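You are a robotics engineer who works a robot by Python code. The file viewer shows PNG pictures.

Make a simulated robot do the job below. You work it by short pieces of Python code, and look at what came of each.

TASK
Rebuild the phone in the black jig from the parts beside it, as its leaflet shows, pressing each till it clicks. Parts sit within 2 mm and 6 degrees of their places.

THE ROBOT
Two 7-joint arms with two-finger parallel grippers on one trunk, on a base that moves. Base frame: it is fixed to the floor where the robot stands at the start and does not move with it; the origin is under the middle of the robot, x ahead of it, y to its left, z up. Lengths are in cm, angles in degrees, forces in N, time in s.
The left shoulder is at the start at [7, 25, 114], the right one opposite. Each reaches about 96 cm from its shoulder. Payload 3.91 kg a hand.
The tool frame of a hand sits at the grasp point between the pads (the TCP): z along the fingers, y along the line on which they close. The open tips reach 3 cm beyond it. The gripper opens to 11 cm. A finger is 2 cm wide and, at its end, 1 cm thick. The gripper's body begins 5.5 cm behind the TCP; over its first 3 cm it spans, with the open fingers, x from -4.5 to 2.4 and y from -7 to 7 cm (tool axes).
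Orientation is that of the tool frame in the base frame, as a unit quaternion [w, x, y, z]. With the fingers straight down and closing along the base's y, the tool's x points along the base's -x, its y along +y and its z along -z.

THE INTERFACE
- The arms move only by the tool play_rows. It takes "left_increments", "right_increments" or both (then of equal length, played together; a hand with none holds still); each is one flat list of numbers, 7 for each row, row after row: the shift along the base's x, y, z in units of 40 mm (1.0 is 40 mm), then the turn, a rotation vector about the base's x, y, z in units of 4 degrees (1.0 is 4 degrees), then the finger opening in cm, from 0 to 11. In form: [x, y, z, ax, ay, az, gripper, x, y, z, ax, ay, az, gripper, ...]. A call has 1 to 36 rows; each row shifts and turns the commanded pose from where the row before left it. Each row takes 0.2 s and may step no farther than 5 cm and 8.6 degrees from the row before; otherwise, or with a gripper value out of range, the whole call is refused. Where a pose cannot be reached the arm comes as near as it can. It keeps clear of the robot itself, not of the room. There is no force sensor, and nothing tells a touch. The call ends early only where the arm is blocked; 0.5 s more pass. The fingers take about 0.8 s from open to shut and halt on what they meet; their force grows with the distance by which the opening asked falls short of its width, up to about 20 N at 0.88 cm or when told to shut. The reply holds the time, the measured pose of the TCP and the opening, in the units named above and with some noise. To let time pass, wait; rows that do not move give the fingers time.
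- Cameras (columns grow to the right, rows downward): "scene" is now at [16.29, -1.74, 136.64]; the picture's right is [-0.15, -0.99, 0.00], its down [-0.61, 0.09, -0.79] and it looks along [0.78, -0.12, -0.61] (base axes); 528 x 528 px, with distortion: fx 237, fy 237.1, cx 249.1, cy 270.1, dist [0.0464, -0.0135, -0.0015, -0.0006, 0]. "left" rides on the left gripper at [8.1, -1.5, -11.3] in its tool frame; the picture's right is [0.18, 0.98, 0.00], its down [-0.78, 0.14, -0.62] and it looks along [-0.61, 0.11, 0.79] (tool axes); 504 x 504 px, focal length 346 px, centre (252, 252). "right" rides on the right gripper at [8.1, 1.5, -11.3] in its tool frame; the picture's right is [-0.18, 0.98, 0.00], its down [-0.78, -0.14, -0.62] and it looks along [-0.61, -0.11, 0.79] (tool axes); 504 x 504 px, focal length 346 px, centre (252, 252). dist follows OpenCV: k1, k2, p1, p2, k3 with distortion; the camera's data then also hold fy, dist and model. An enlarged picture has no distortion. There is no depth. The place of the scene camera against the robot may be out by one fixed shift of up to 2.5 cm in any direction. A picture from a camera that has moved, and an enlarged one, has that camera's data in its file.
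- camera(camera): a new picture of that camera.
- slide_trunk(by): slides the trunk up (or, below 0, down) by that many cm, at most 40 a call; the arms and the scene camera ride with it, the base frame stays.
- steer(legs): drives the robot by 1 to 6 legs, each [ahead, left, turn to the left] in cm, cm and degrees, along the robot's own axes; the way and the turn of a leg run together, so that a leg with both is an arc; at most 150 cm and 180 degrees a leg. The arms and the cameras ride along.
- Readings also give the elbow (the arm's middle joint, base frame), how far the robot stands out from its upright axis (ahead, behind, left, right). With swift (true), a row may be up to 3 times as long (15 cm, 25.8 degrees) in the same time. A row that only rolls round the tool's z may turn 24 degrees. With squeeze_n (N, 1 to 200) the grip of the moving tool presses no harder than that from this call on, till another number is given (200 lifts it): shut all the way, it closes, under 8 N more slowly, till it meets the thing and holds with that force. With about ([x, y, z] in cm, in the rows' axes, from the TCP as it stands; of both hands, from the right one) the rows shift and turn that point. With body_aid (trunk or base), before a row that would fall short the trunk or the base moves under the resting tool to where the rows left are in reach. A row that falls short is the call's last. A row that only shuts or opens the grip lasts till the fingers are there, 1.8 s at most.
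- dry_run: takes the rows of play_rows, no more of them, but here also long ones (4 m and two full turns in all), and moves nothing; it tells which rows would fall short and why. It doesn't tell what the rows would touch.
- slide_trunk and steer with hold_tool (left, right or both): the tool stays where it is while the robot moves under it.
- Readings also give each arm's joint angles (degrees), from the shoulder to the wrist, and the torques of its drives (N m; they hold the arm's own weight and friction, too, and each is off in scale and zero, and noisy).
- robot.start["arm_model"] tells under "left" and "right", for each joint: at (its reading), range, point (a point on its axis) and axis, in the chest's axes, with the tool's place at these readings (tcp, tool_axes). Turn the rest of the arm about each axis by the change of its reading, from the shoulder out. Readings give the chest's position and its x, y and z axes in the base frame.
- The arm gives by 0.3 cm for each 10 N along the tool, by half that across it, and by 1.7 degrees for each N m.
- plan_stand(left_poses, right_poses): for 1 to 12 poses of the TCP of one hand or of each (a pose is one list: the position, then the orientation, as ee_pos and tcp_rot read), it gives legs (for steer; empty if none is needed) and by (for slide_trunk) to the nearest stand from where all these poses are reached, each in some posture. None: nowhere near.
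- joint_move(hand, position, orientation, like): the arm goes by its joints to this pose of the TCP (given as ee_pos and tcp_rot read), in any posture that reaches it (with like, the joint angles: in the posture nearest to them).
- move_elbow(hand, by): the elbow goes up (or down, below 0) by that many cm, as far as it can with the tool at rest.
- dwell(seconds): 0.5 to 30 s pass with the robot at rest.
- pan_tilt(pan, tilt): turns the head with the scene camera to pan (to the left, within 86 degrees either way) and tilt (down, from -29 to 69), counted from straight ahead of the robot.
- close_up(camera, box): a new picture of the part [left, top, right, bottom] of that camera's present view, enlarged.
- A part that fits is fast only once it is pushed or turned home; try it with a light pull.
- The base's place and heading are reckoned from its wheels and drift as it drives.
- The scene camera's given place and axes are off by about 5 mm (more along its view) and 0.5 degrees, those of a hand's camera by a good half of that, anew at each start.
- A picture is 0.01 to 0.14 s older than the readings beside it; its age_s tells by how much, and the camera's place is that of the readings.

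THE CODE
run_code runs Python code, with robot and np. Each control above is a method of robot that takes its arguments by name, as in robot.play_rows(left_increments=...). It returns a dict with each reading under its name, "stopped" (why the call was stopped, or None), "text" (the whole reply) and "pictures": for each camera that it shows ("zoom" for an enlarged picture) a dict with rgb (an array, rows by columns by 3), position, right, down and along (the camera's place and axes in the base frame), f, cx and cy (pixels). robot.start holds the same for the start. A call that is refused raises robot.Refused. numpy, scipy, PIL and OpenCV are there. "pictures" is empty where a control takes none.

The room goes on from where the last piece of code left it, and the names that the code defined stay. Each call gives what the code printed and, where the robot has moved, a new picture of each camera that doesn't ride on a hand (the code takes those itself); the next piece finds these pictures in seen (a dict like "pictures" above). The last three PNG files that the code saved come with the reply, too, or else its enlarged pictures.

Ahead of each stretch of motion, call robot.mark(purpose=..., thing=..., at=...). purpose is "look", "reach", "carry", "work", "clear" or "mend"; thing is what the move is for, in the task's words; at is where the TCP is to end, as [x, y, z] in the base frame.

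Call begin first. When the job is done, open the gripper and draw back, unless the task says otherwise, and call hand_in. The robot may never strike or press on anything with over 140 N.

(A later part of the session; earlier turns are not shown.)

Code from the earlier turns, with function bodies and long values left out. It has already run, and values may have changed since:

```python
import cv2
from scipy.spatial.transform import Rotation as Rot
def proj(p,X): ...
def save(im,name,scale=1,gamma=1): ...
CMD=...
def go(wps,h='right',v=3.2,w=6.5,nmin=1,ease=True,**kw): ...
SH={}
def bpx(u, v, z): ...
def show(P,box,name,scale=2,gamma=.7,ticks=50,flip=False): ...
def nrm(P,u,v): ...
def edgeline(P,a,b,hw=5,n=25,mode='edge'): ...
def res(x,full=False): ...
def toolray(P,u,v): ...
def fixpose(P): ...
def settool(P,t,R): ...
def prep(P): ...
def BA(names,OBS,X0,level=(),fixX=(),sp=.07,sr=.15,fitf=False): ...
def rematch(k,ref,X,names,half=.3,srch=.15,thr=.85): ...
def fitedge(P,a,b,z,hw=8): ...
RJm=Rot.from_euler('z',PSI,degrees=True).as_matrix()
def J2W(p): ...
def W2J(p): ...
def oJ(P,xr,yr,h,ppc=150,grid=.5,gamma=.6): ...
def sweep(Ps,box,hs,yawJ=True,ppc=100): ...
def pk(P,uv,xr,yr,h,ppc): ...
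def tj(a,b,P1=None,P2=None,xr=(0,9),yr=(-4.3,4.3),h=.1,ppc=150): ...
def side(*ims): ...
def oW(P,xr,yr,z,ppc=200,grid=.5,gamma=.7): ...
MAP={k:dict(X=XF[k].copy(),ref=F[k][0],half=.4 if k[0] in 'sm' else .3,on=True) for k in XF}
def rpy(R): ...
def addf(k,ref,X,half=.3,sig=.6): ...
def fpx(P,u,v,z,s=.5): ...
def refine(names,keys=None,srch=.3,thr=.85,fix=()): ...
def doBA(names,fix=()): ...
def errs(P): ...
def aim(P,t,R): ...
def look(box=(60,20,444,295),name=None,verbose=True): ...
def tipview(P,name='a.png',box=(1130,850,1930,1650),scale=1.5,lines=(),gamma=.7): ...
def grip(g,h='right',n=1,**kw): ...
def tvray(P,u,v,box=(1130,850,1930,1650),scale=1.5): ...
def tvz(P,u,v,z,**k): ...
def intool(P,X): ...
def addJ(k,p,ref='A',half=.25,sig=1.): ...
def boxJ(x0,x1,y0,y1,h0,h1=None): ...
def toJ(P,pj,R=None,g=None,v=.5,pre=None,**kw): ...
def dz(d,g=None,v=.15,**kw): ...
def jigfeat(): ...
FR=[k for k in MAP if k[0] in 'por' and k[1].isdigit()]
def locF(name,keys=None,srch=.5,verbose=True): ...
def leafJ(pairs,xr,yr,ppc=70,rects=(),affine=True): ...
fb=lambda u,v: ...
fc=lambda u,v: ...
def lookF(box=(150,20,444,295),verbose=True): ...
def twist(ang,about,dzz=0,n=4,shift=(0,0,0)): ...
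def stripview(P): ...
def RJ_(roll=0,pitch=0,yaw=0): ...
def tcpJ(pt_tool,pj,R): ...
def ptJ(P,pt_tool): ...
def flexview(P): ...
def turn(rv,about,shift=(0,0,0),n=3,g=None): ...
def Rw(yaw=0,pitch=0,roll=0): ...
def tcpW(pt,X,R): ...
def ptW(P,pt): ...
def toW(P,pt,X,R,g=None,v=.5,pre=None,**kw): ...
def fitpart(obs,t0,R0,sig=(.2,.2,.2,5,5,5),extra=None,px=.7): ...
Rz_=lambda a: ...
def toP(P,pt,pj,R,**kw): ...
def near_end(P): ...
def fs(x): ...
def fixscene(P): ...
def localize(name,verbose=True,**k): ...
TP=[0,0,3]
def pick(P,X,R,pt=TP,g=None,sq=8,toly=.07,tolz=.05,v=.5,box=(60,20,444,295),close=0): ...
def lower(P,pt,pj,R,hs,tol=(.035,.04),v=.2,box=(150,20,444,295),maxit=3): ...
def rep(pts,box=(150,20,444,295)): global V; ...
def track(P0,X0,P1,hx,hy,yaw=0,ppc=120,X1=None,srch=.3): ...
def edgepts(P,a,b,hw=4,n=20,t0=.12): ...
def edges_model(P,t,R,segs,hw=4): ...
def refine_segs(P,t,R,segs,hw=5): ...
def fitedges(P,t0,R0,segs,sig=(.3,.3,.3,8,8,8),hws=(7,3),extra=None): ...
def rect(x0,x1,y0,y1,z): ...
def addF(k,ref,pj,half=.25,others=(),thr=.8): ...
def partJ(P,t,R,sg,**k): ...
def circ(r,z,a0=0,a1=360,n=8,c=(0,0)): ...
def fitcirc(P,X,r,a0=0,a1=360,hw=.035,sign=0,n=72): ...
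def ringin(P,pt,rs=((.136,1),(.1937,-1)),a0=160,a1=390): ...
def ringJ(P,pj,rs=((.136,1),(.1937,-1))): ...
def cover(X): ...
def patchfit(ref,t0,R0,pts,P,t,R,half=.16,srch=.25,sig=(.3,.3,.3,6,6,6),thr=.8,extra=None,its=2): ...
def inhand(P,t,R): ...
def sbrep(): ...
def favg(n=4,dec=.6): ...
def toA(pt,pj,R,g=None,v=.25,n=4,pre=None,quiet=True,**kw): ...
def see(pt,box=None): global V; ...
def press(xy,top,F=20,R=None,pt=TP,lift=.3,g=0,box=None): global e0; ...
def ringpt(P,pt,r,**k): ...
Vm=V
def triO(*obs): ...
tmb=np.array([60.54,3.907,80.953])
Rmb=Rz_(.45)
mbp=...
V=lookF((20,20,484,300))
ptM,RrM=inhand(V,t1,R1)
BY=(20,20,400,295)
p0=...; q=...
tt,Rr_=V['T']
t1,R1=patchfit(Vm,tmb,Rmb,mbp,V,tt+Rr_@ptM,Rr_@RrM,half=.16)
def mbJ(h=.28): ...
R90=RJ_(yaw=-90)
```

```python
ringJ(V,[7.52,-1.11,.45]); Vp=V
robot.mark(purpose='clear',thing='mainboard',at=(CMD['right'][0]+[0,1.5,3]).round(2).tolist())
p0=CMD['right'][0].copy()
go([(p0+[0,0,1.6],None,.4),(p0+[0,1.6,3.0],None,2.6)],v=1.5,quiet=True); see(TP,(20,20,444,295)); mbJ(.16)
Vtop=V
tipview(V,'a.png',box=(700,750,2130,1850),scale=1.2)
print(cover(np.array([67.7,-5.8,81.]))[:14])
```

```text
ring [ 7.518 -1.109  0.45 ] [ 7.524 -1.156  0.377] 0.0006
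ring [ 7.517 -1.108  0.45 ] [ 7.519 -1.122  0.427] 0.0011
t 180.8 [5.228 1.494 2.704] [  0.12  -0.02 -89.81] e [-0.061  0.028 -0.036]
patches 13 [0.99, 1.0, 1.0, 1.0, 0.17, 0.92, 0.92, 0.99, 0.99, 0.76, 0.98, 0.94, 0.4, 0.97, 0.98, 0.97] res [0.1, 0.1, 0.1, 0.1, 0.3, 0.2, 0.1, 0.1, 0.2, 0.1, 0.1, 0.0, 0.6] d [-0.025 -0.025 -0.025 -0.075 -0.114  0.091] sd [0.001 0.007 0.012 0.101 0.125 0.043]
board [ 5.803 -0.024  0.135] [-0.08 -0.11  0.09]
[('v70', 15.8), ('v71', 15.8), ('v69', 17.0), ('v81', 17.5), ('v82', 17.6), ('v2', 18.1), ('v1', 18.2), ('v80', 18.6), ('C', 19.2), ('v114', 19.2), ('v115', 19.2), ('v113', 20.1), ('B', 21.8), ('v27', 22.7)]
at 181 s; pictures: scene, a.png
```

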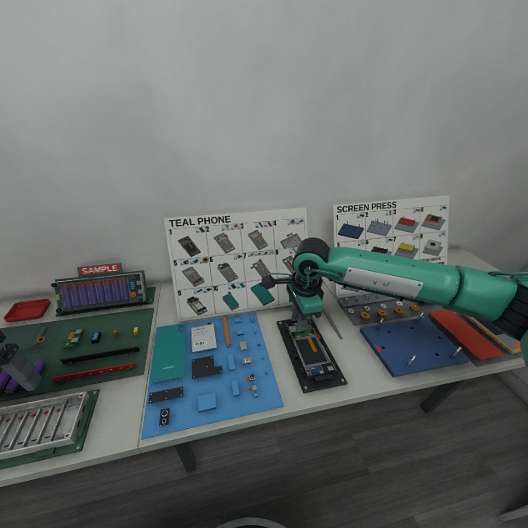

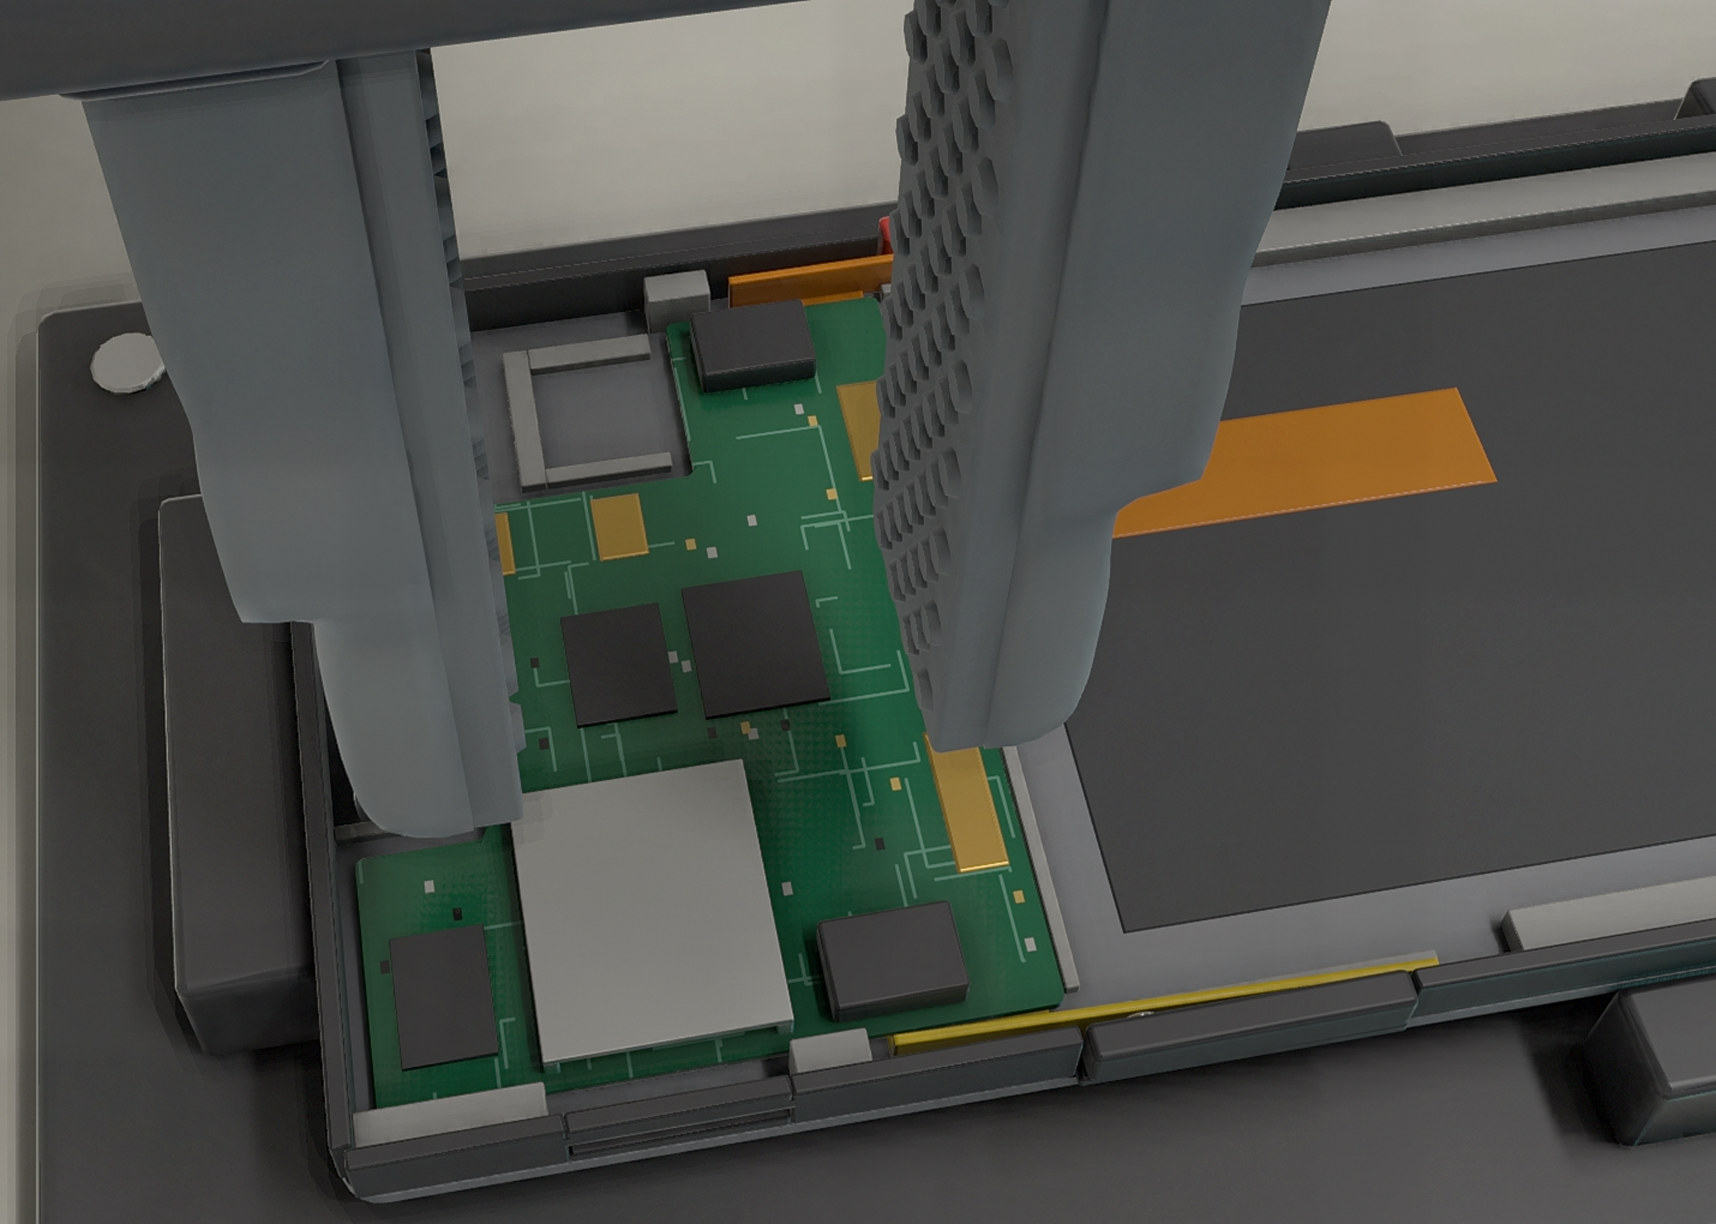

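```python
def oV(P,o,u,v,ur,vr,ppc=300,grid=.1,gamma=.6,lab=.5):
    """picture on any plane: origin o, axes u (right) and v (up)"""
    us=np.arange(ur[0],ur[1],1/ppc); vs=np.arange(vr[1],vr[0],-1/ppc); U,Vv=np.meshgrid(us,vs)
    G=np.array(o)+U[...,None]*np.array(u)+Vv[...,None]*np.array(v); uv=proj(P,G).astype(np.float32)-.5
    im=cv2.remap(P['rgb'],uv[...,0],uv[...,1],cv2.INTER_CUBIC); im=np.ascontiguousarray((255*(im/255.)**gamma).astype(np.uint8)); ov=im.copy()
    for a in np.arange(np.ceil(vr[0]/grid)*grid,vr[1],grid):
        y=int(round((vr[1]-a)*ppc)); cv2.line(ov,(0,y),(len(us),y),(255,255,0),1); cv2.putText(im,'%g'%round(a,2),(2,y-2),0,.4,(255,40,40),1,cv2.LINE_AA); cv2.putText(ov,'%g'%round(a,2),(2,y-2),0,.4,(255,40,40),1,cv2.LINE_AA)
    for a in np.arange(np.ceil(ur[0]/lab)*lab,ur[1],lab):
        x=int(round((a-ur[0])*ppc)); cv2.line(ov,(x,0),(x,len(vs)),(255,255,0),1); cv2.putText(im,'%g'%round(a,2),(x+2,12),0,.4,(255,40,40),1,cv2.LINE_AA); cv2.putText(ov,'%g'%round(a,2),(x+2,12),0,.4,(255,40,40),1,cv2.LINE_AA)
    return cv2.addWeighted(im,.8,ov,.2,0)
ims=[oV(P,J2W([0,3.8,0]),RJm@[1,0,0],[0,0,1],(4.5,8.4),(-.4,.8),400,gamma=.5) for P in (SH['B'],Vp,Vtop)]
save(np.vstack(ims),'a.png')
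save(np.vstack([side(oW(SH[a],(66.4,69),(-7.7,-3.9),81.02,240,.25),oW(SH[b],(66.4,69),(-7.7,-3.9),81.02,240,.25)) for a,b in(('v69','v80'),('C','v27'))]),'b.png')
for n in('v69','v80','C','v27','B'): print(n,SH[n]['position'])
```

```text
v69 [61.631 -9.035 96.499]
v80 [58.85  -8.908 97.025]
C [58.85  -0.283 97.133]
v27 [48.372 -2.159 92.376]
B [ 59.541  -9.761 100.771]
at 181 s; pictures: a.png, b.png
```

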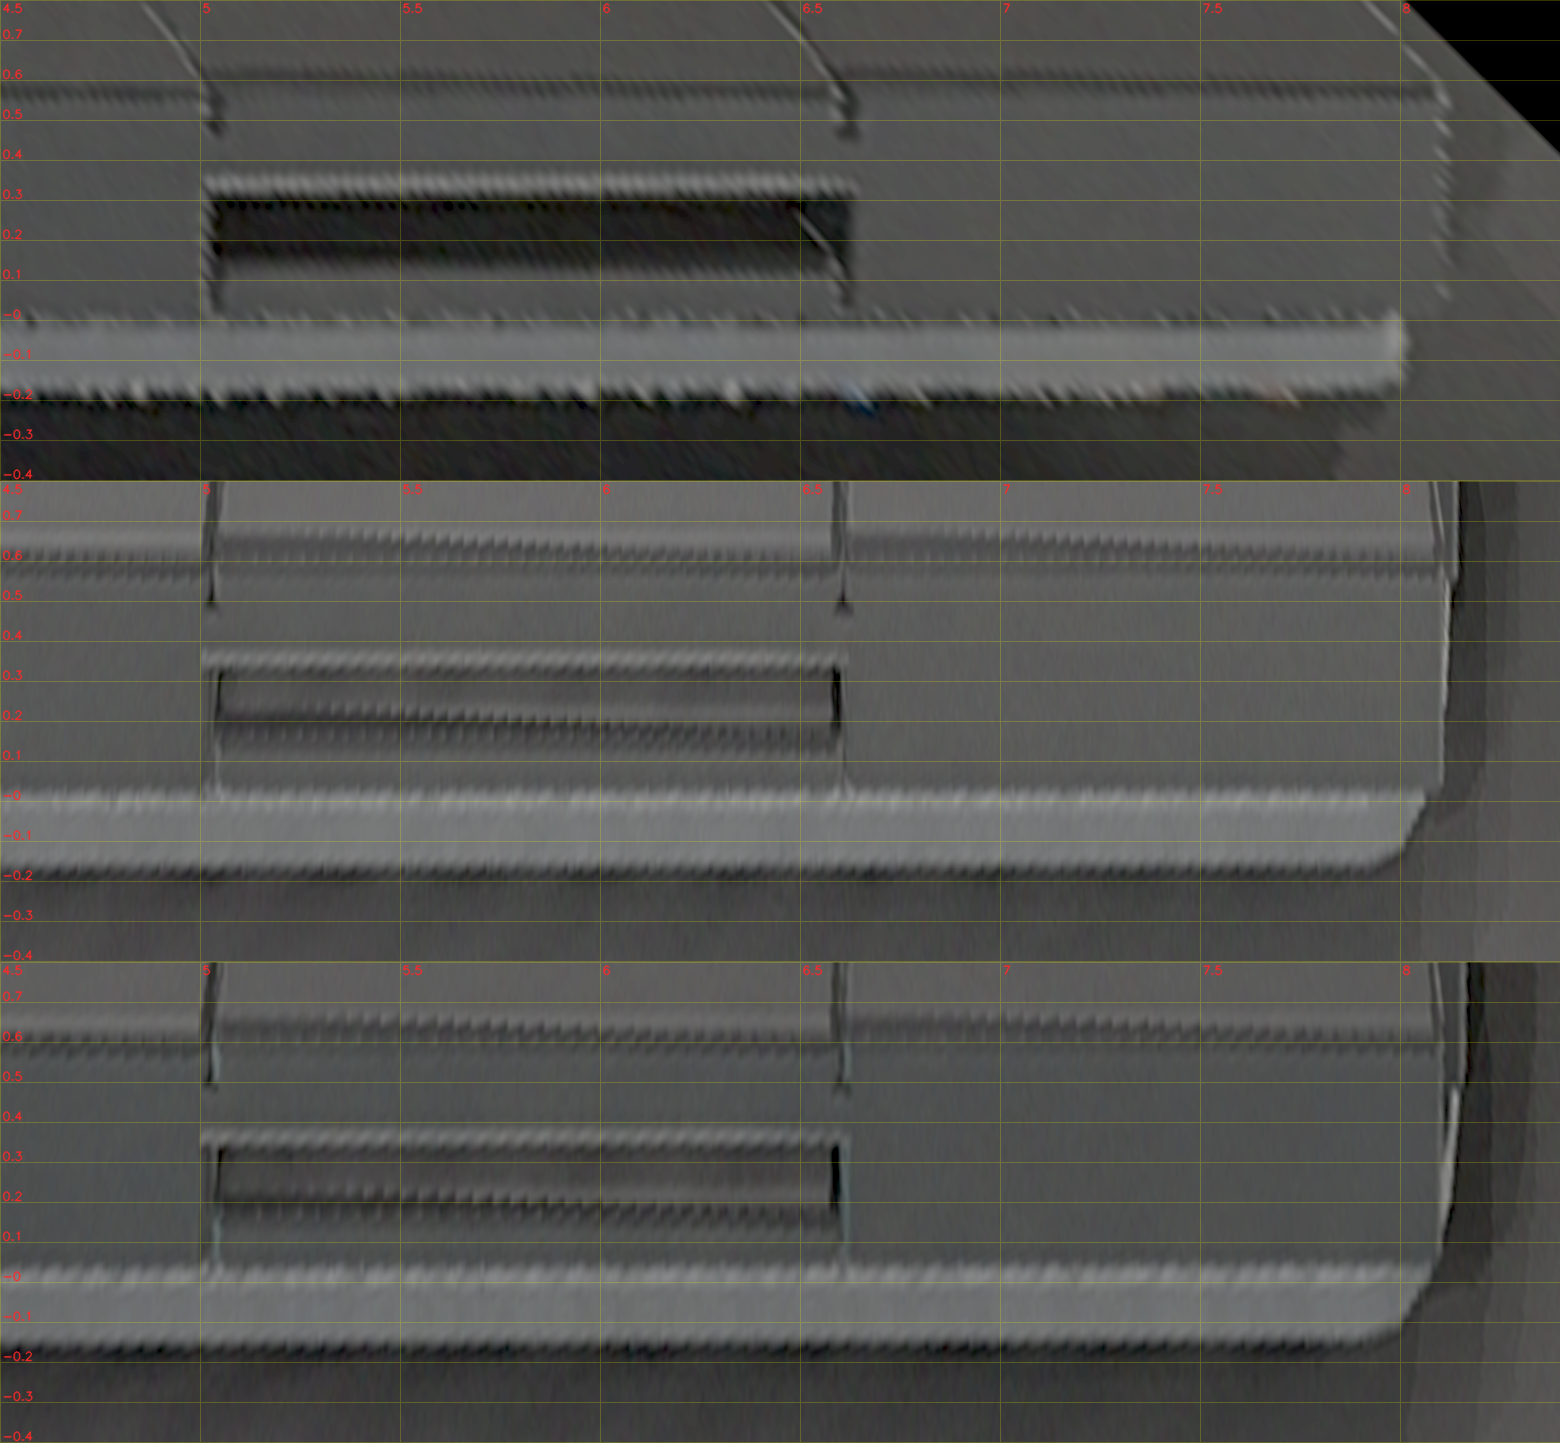

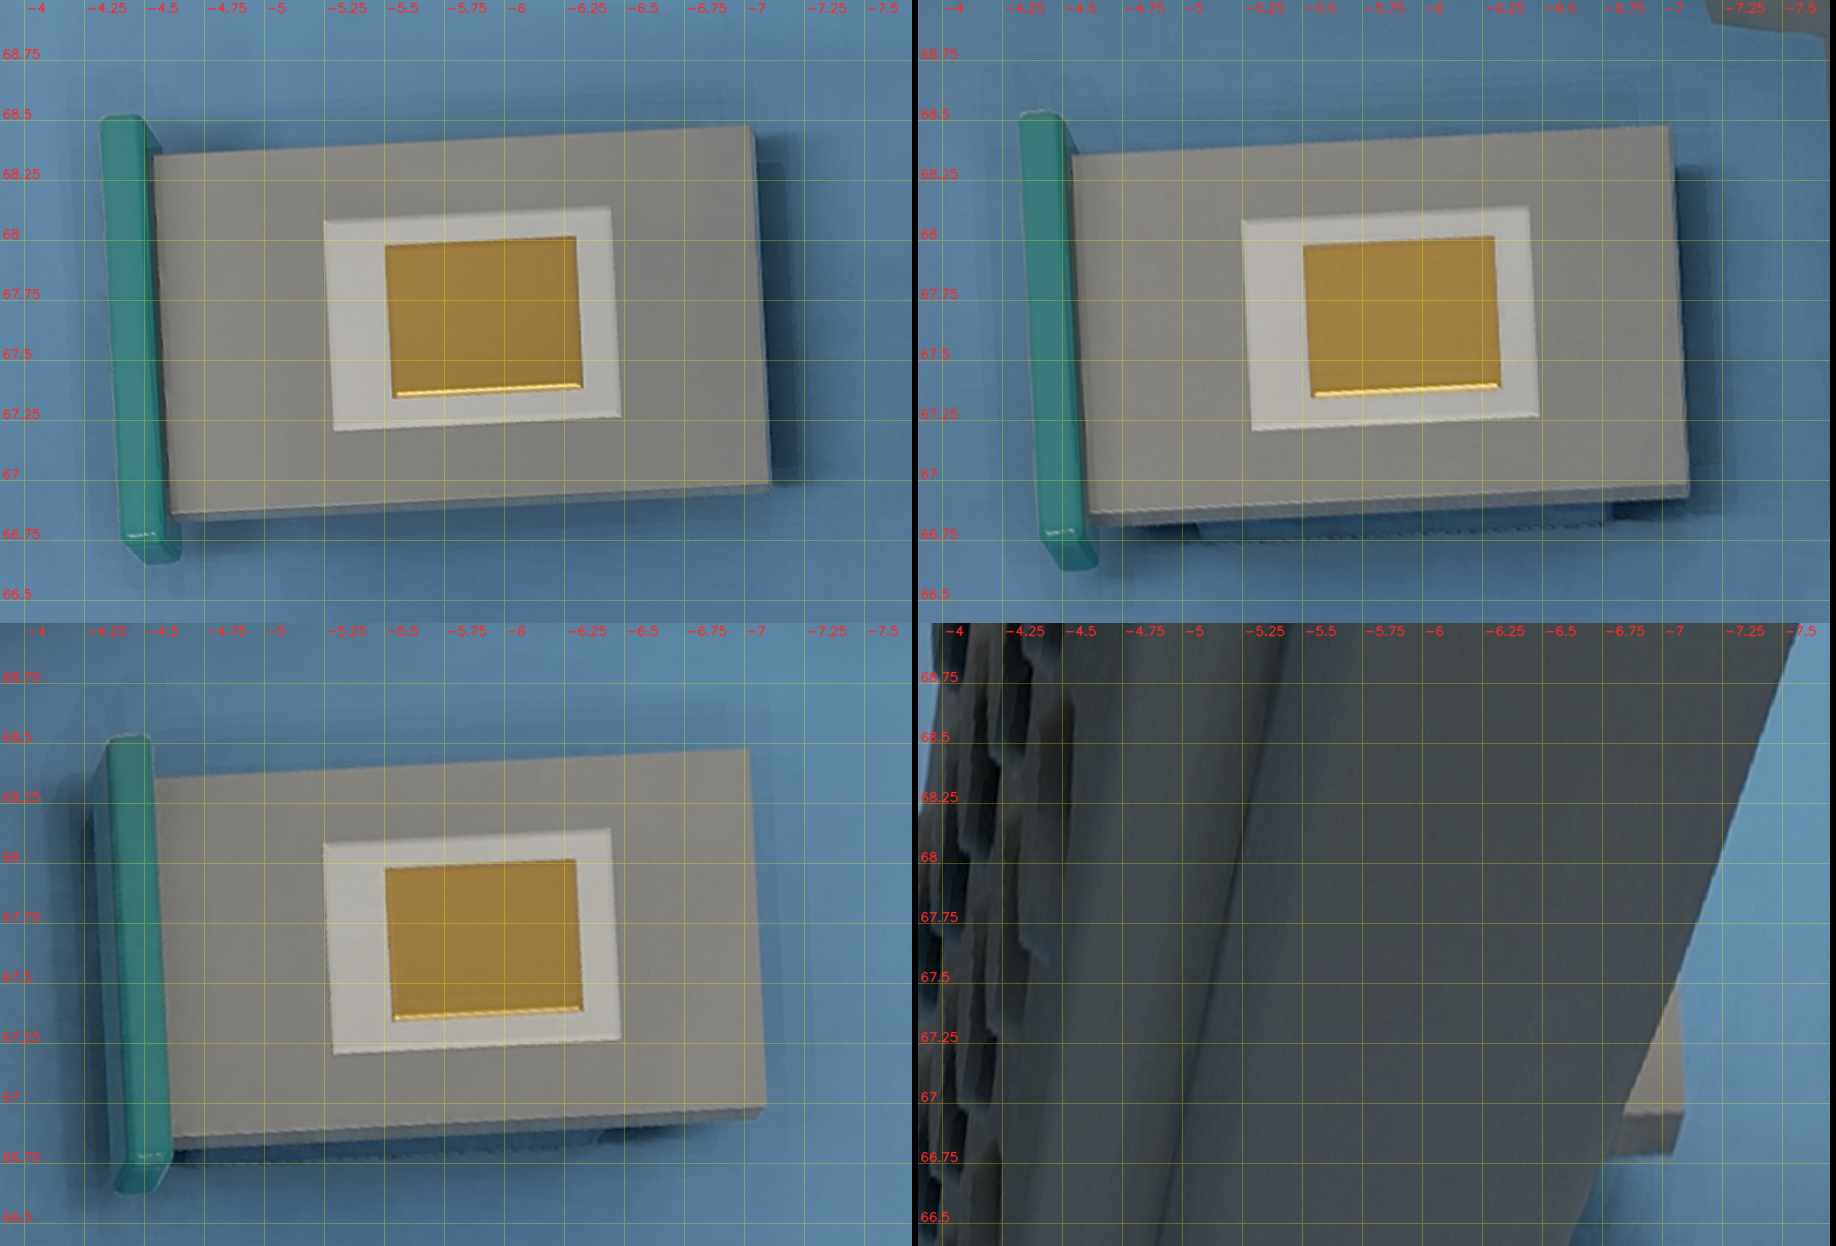

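```python
for k,pj,hf in[('b1',(5.22,.03,.14),.16),('b2',(4.9,-1.0,.14),.2),('b3',(3.8,-2.2,.14),.16),('b4',(3.05,2.6,.14),.25),('b5',(7.3,1.72,.14),.22),('b6',(4.0,1.2,.14),.28),('b7',(6.3,-1.0,.14),.2)]:
    addf(k,Vtop['name'],J2W(pj),hf,.8); FR.append(k)
for k in('r1','r2','r7','r8','r9','fy','fo','r16','r19','r5','r6','r4'): MAP[k]['on']=False
tsim=np.array([67.61,-4.575,81.02]); Rsim=Rz_(2.8); Rg=Rw(-87.2); FS=[-.72,0,3]
Xg=tsim+Rsim@np.array([0,.09,0.])
robot.mark(purpose='reach',thing='SIM tray',at=tcpW(FS,Xg,Rg).round(2).tolist())
p0=CMD['right'][0].copy()
pe=tcpW(FS,Xg+[0,0,1.3],Rg)-np.array([-.1,.07,-.05])
go([(pe+[1,-2,1.3],Rg,2.7),(pe,Rg,2.7)],quiet=True)
V=look((20,20,484,300)); print(ptW(V,FS))
save(V['rgb'][::-1,::-1],'b.png',.6,.7)
save(oW(V,(65,70.5),(-7.7,-1),80.88,200,.5),'a.png')
```

```text
v134 n 11 res med 0.6 {'cin': 2.5, 'uw': 3.3, 'uw2': 5.7} d prior [ 0.03  0.   -0.07  0.08 -0.17  0.01] 
  T [67.54  -3.722 85.259] rpy [ -0.05  -0.14 -87.04] | T-cmd [-0.13   0.114 -0.111] [-0.14  0.04  0.16]
[67.575 -4.448 82.261]
at 183 s; pictures: scene, b.png, a.png
```

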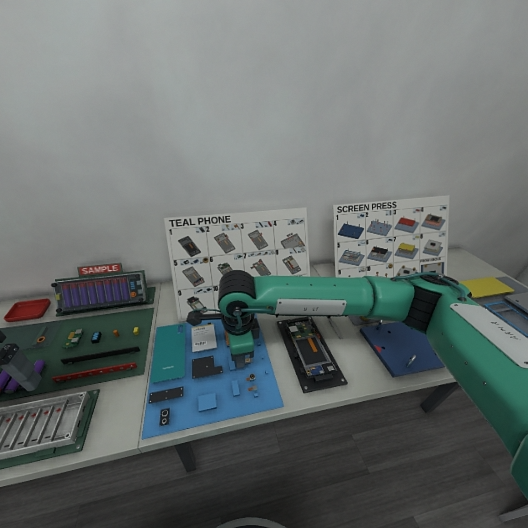

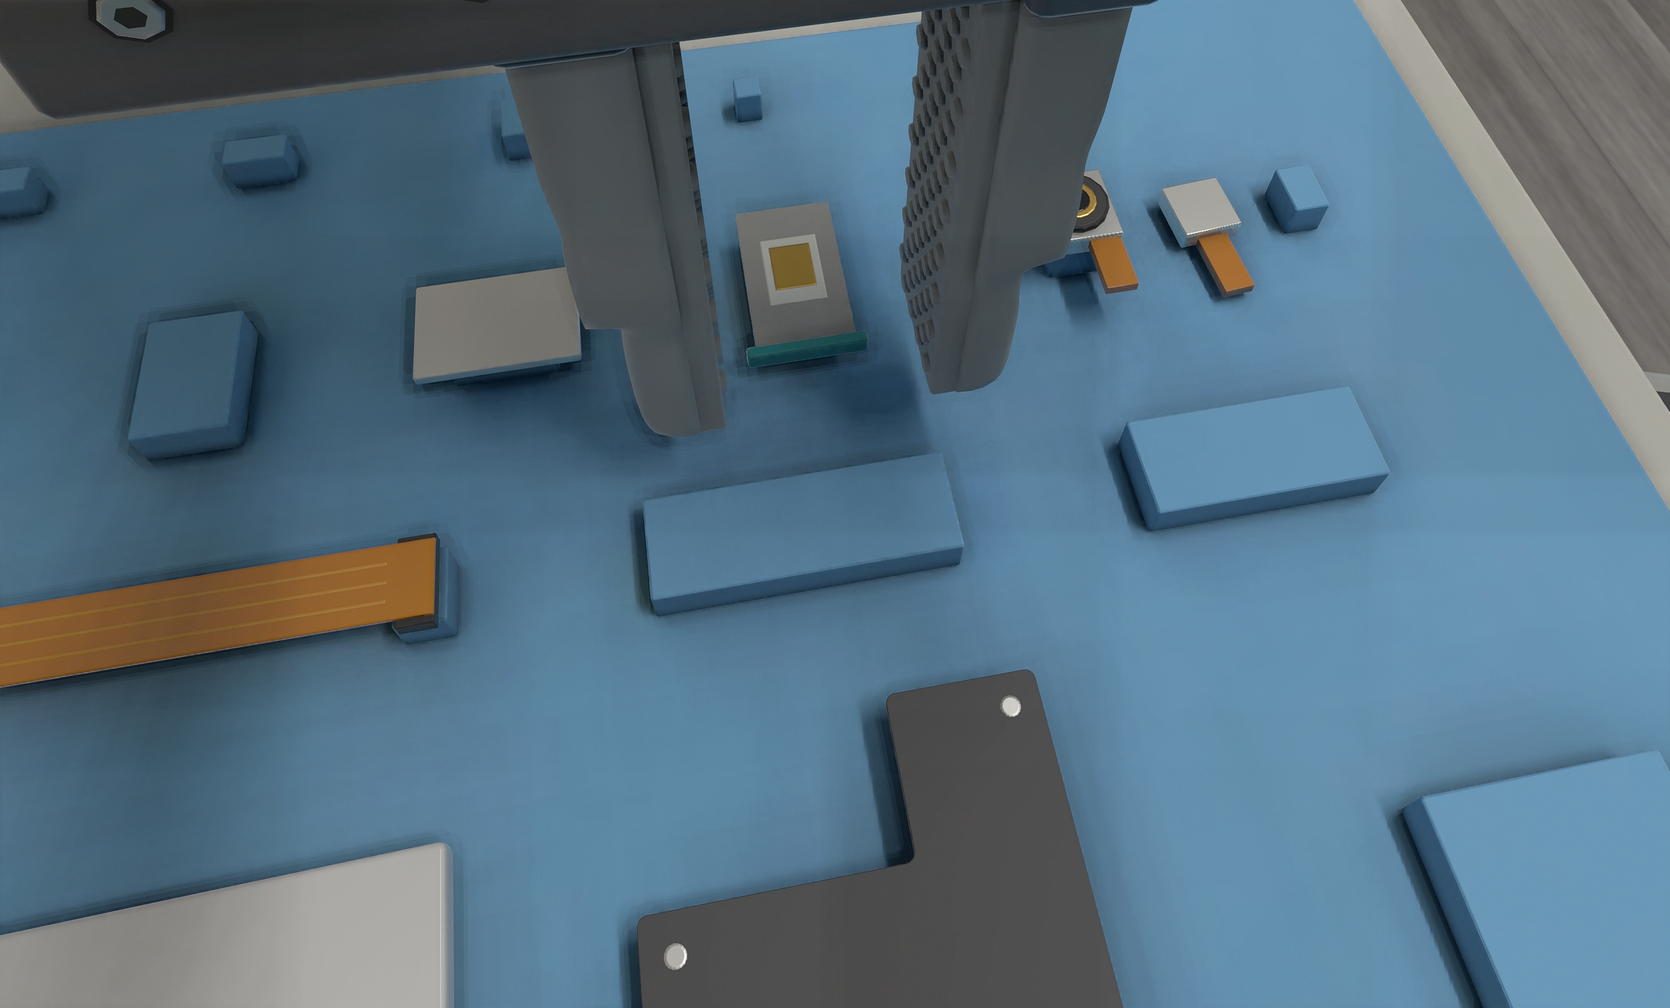

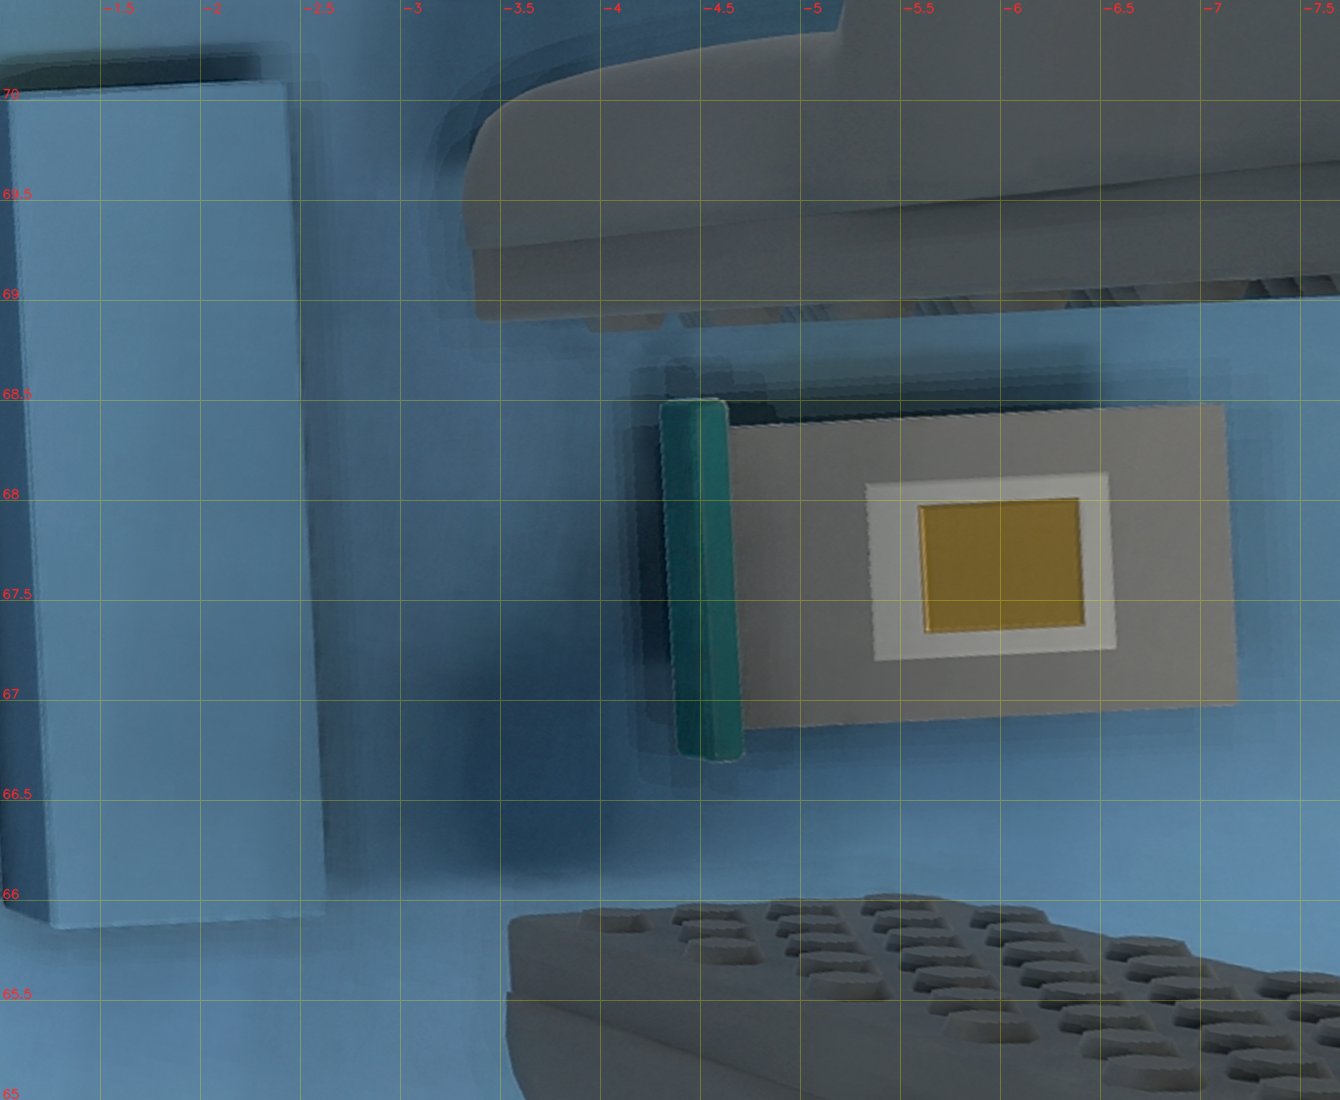

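```python
Vt=V
s0=[((.75,-2.4,0),(.75,-.2,0)),((-.75,-2.4,0),(-.75,-.2,0)),((-.7,-2.5,0),(.7,-2.5,0))]+rect(-.44,.44,-1.87,-.68,0)
for P in (V,SH['C'],SH['v69']): print([np.round((a+b)/2,3).tolist()[:2] for a,b in refine_segs(P,tsim,Rsim,s0,hw=3)])
e,Re=errs(V); e=.6*e+.4*np.array([-.1,.08,-.05])
go([(tcpW(FS,Xg+[0,0,-.025],Rg)-e,Re.T@Rg,None)],v=.5,quiet=True); V0=look((60,20,444,295)); print(ptW(V0,FS)-Xg)
tipview(V0,'a.png',scale=1.3)
```

```text
[[0.759, -1.3], [-0.746, -1.3], [0.0, -2.484], [0.0, -1.889], [0.437, -1.275], [0.0, -0.691], [-0.437, -1.275]]
[[0.746, -1.3], [-0.751, -1.3], [0.0, -2.488], [0.0, -1.893], [0.434, -1.275], [0.0, -0.693], [-0.44, -1.275]]
[[0.745, -1.3], [-0.751, -1.3], [0.0, -2.508], [0.0, -1.893], [0.434, -1.275], [0.0, -0.695], [-0.44, -1.275]]
v135 n 10 res med 0.5 {'cin': 2.7, 'uw': 3.8, 'uw2': 6.2} d prior [ 0.07 -0.02 -0.05  0.16 -0.16  0.06] 
  T [67.572 -3.747 83.974] rpy [ -0.04  -0.04 -86.99] | T-cmd [-0.117  0.119 -0.108] [-0.19  0.08  0.36]
[ 0.002  0.017 -0.046]
at 184 s; pictures: scene, a.png
```

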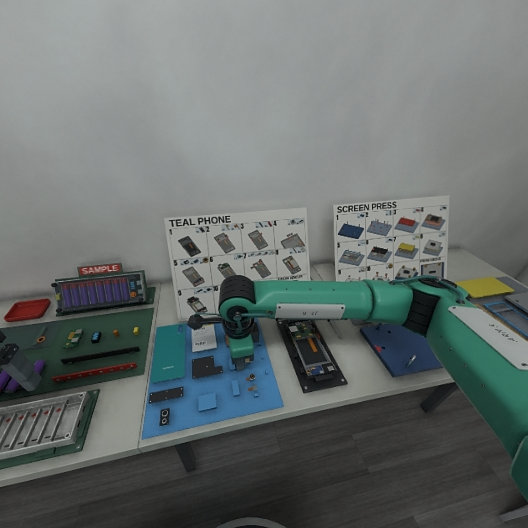

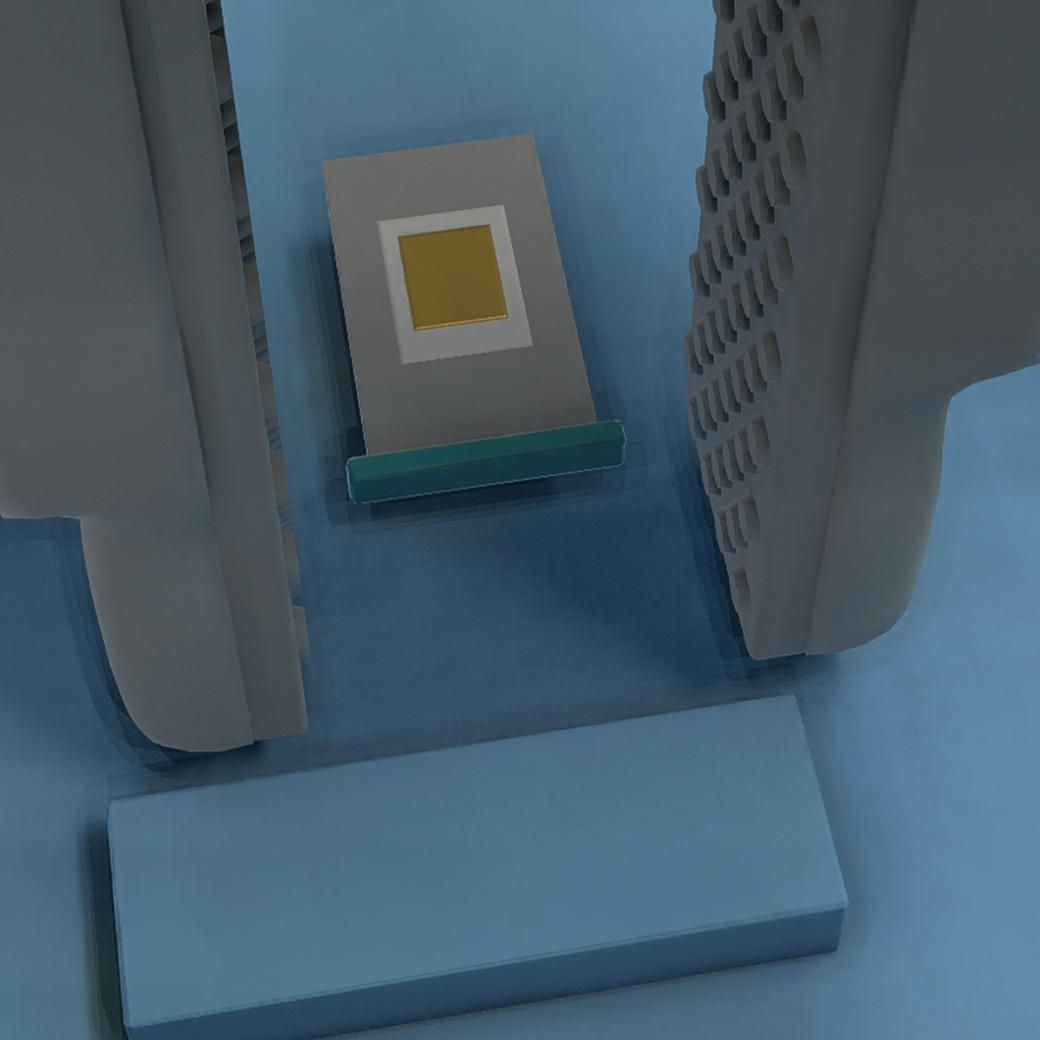

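```python
sgt=refine_segs(V0,tsim,Rsim,s0+[((-.75,-.04,.1),(.75,-.04,.1))],hw=4); print(np.round(sgt[-1],3))
t0_,R0_=tsim,Rsim; inhand(V0,t0_,R0_)
for k in('sim','simA','simB'): MAP[k]['on']=False
grip(0,squeeze_n=20); V1=look((60,20,444,295))
t1,R1=fitedges(V1,tsim,Rsim,sgt[:7],hws=(12,6,3)); ptS,RrS=inhand(V1,t1,R1)
tipview(V1,'a.png',scale=1.5,lines=[([t1+R1@a,t1+R1@b],(255,0,0)) for a,b in sgt])
```

```text
[[-0.75  -0.001  0.1  ]
 [ 0.75   0.     0.1  ]]
in hand [-0.827 -0.003  2.954] [ 0.05 -0.04 89.79]
right t 184.8 cmd [67.689 -3.866 84.081] err [-0.169  0.106 -0.101] rot [-0.55  0.28 -0.21] w 1.71
v136 n 8 res med 0.6 {'cin': 2.8, 'uw': 4.4, 'uw2': 6.8} d prior [ 0.05 -0.05 -0.04  0.19 -0.11  0.07] 
  T [67.555 -3.75  83.995] rpy [ -0.13  -0.12 -87.53] | T-cmd [-0.134  0.117 -0.087] [-0.27  0.16 -0.17]
edges d [-0.025 -0.015  0.047 -0.212  3.449  0.624] sd [0.002 0.008 0.012 0.073 0.157 0.059] res 0.40
in hand [-0.835  0.001  2.929] [ 0.09  3.33 90.96]
at 185 s; pictures: scene, a.png
```

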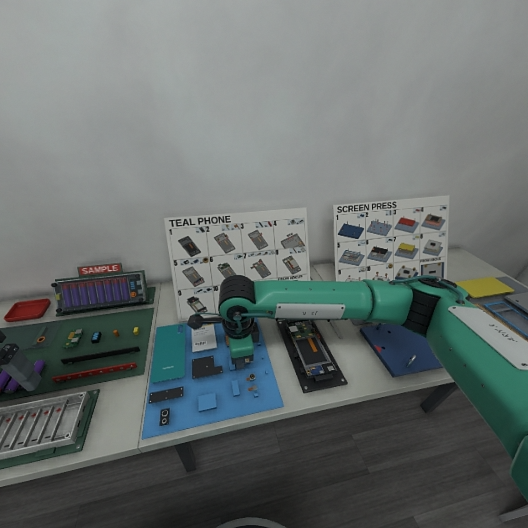

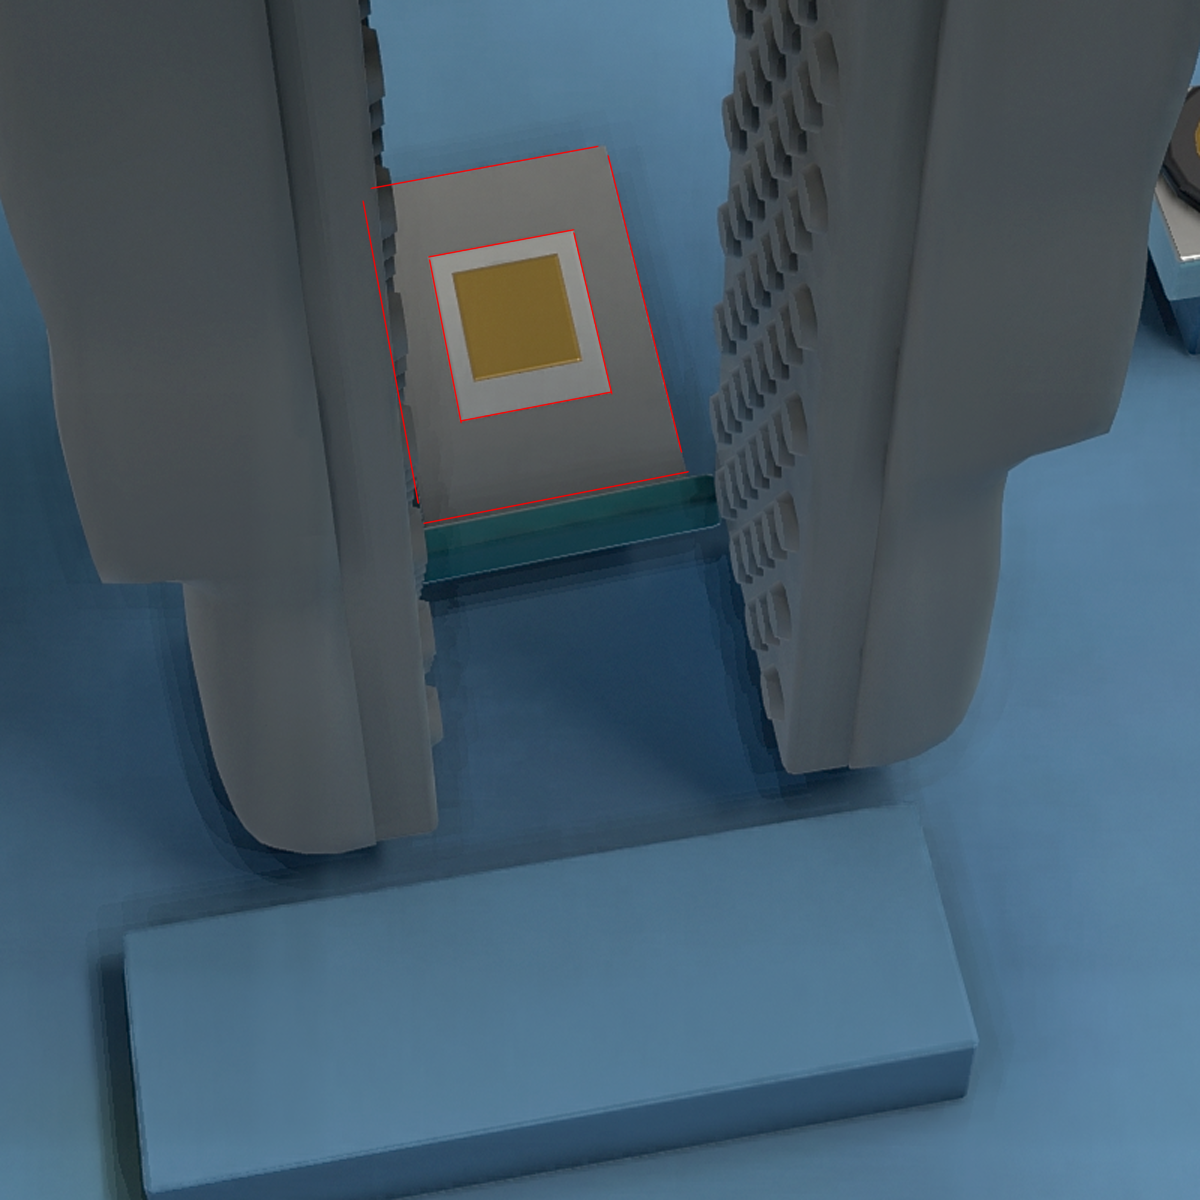

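```python
sgt2=refine_segs(V0,tsim,Rsim,[((-.75,-2.4,0),(-.75,-.2,0)),((-.7,-2.485,0),(.45,-2.485,0))]+rect(-.44,.44,-1.89,-.69,0)+rect(-.31,.32,-1.74,-.94,.01)+[((-.7,0,.1),(.6,0,.1))],hw=3)
t1,R1=fitedges(V1,t1,R1,sgt2,hws=(4,3)); ptS,RrS=inhand(V1,t1,R1)
Rt=RJm@RrS.T; print(rpy(RJm.T@Rt))
LE=np.array([0,-2.49,-.055])
ptL=ptS+RrS@LE
robot.mark(purpose='carry',thing='SIM tray',at=J2W(tcpJ(ptS,[5.82,4.2,.28],Rt)).round(2).tolist())
p0=CMD['right'][0].copy()
pe=J2W(tcpJ(ptL,[5.82,4.35,.3],Rt))-np.array([-.06,.04,-.08])
go([(p0+[0,0,1.5],None,None),(p0+[1.2,-2,2.4],None,None),(pe+[-.8,1.2,1.2],Rt,None),(pe,Rt,None)],quiet=True)
BS=(60,20,444,295)
def sim(verbose=True):
    global ptS,RrS,ptL
    see(TP,BS); tt,Rr_=V['T']; t1,R1=fitedges(V,tt+Rr_@ptS,Rr_@RrS,sgt2,hws=(5,3)); ptS,RrS=inhand(V,t1,R1); ptL=ptS+RrS@LE
    print('lead',W2J(t1+R1@LE),'corners',W2J(t1+R1@(LE+[.75,0,0])),W2J(t1+R1@(LE-[.75,0,0])),'cap',W2J(t1),Rot.from_matrix(RJm.T@R1).as_euler('xyz',degrees=True).round(2)); return t1,R1
t1,R1=sim()
slot=[J2W(p) for p in([5.03,3.8,.14],[6.61,3.8,.14],[6.61,3.8,.32],[5.03,3.8,.32],[5.03,3.8,.14])]
tipview(V,'a.png',box=(1050,1000,1950,1800),scale=1.6,lines=[(slot,(255,0,0))])
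```

```text
edges d [-0.002  0.018  0.003 -0.521 -0.308  0.151] sd [0.001 0.007 0.01  0.064 0.167 0.051] res 0.32
in hand [-0.817 -0.001  2.926] [-0.45  3.05 91.08]
[  3.04   0.5  -91.07]
Traceback (most recent call last):
  File "code131", line 9, in see
    V=lookF(box or BX,verbose=False); q=ptJ(V,pt); print('t',st['time'],q,rpy(RJm.T@V['T'][1]),'e',errs(V)[0]); return q
  File "code41", line 3, in lookF
    NS[0]+=1; name='v%d'%NS[0]; P=shot(name,list(box)); P['name']=name; prep(P); locF(name,verbose=verbose); return P
                                                                                 ~~~~^^^^^^^^^^^^^^^^^^^^^^
  File "code38", line 17, in locF
    s=least_squares(f,np.zeros(6),loss='soft_l1',f_scale=1.5); s=least_squares(f,s.x,loss='cauchy',f_scale=2)
  File "code38", line 15, in f
    R=Rot.from_rotvec(np.radians(x[3:])).as_matrix()@R0; c=t0+x[:3]+R@TM; q=(Xs-c)@(R@RM_)
                                                                             ~~^~
ValueError: operands could not be broadcast together with shapes (0,) (3,)
at 187 s; pictures: scene, 2978_zoom.png, 2979_zoom.png, 2980_zoom.png
```

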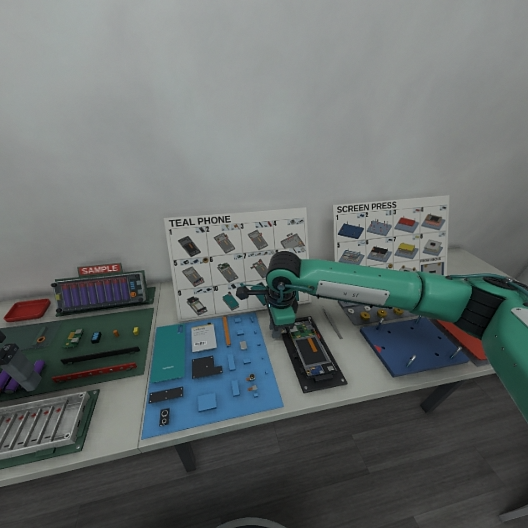

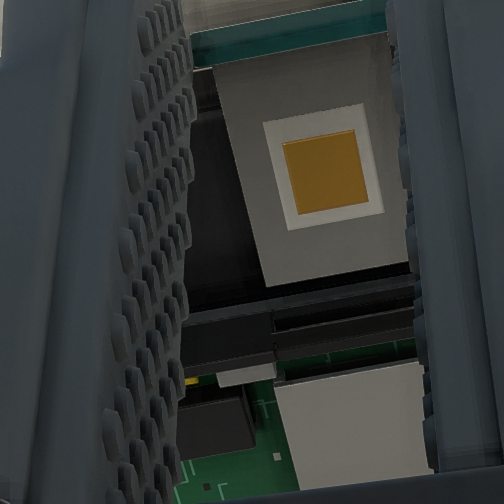

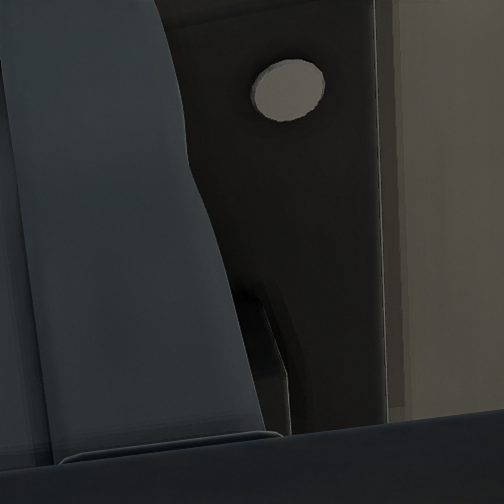

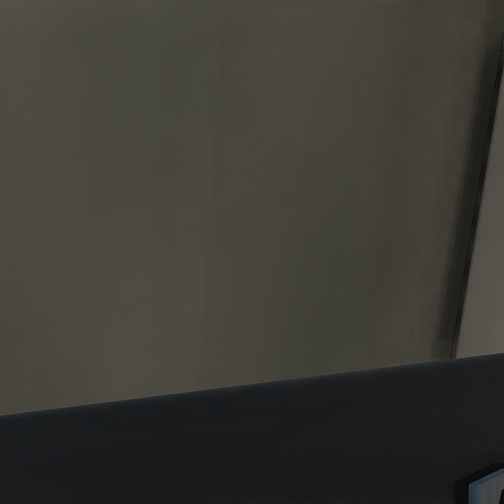

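```python
V=SH[list(SH)[-1]]; settool(V,*V['prior']); print(V['name'],W2J(V['T'][0]),rpy(RJm.T@V['T'][1]))
save(V['rgb'][::-1,::-1],'b.png',.8,.55)
save(side(oJ(V,(-3,9),(1,5.5),.565,130,.5,.5),oJ(Vp,(-3,9),(1,5.5),.565,130,.5,.5)),'a.png')
```

```text
v137 [5.645 7.617 3.288] [  2.75   0.3  -91.17]
at 187 s; pictures: b.png, a.png
```

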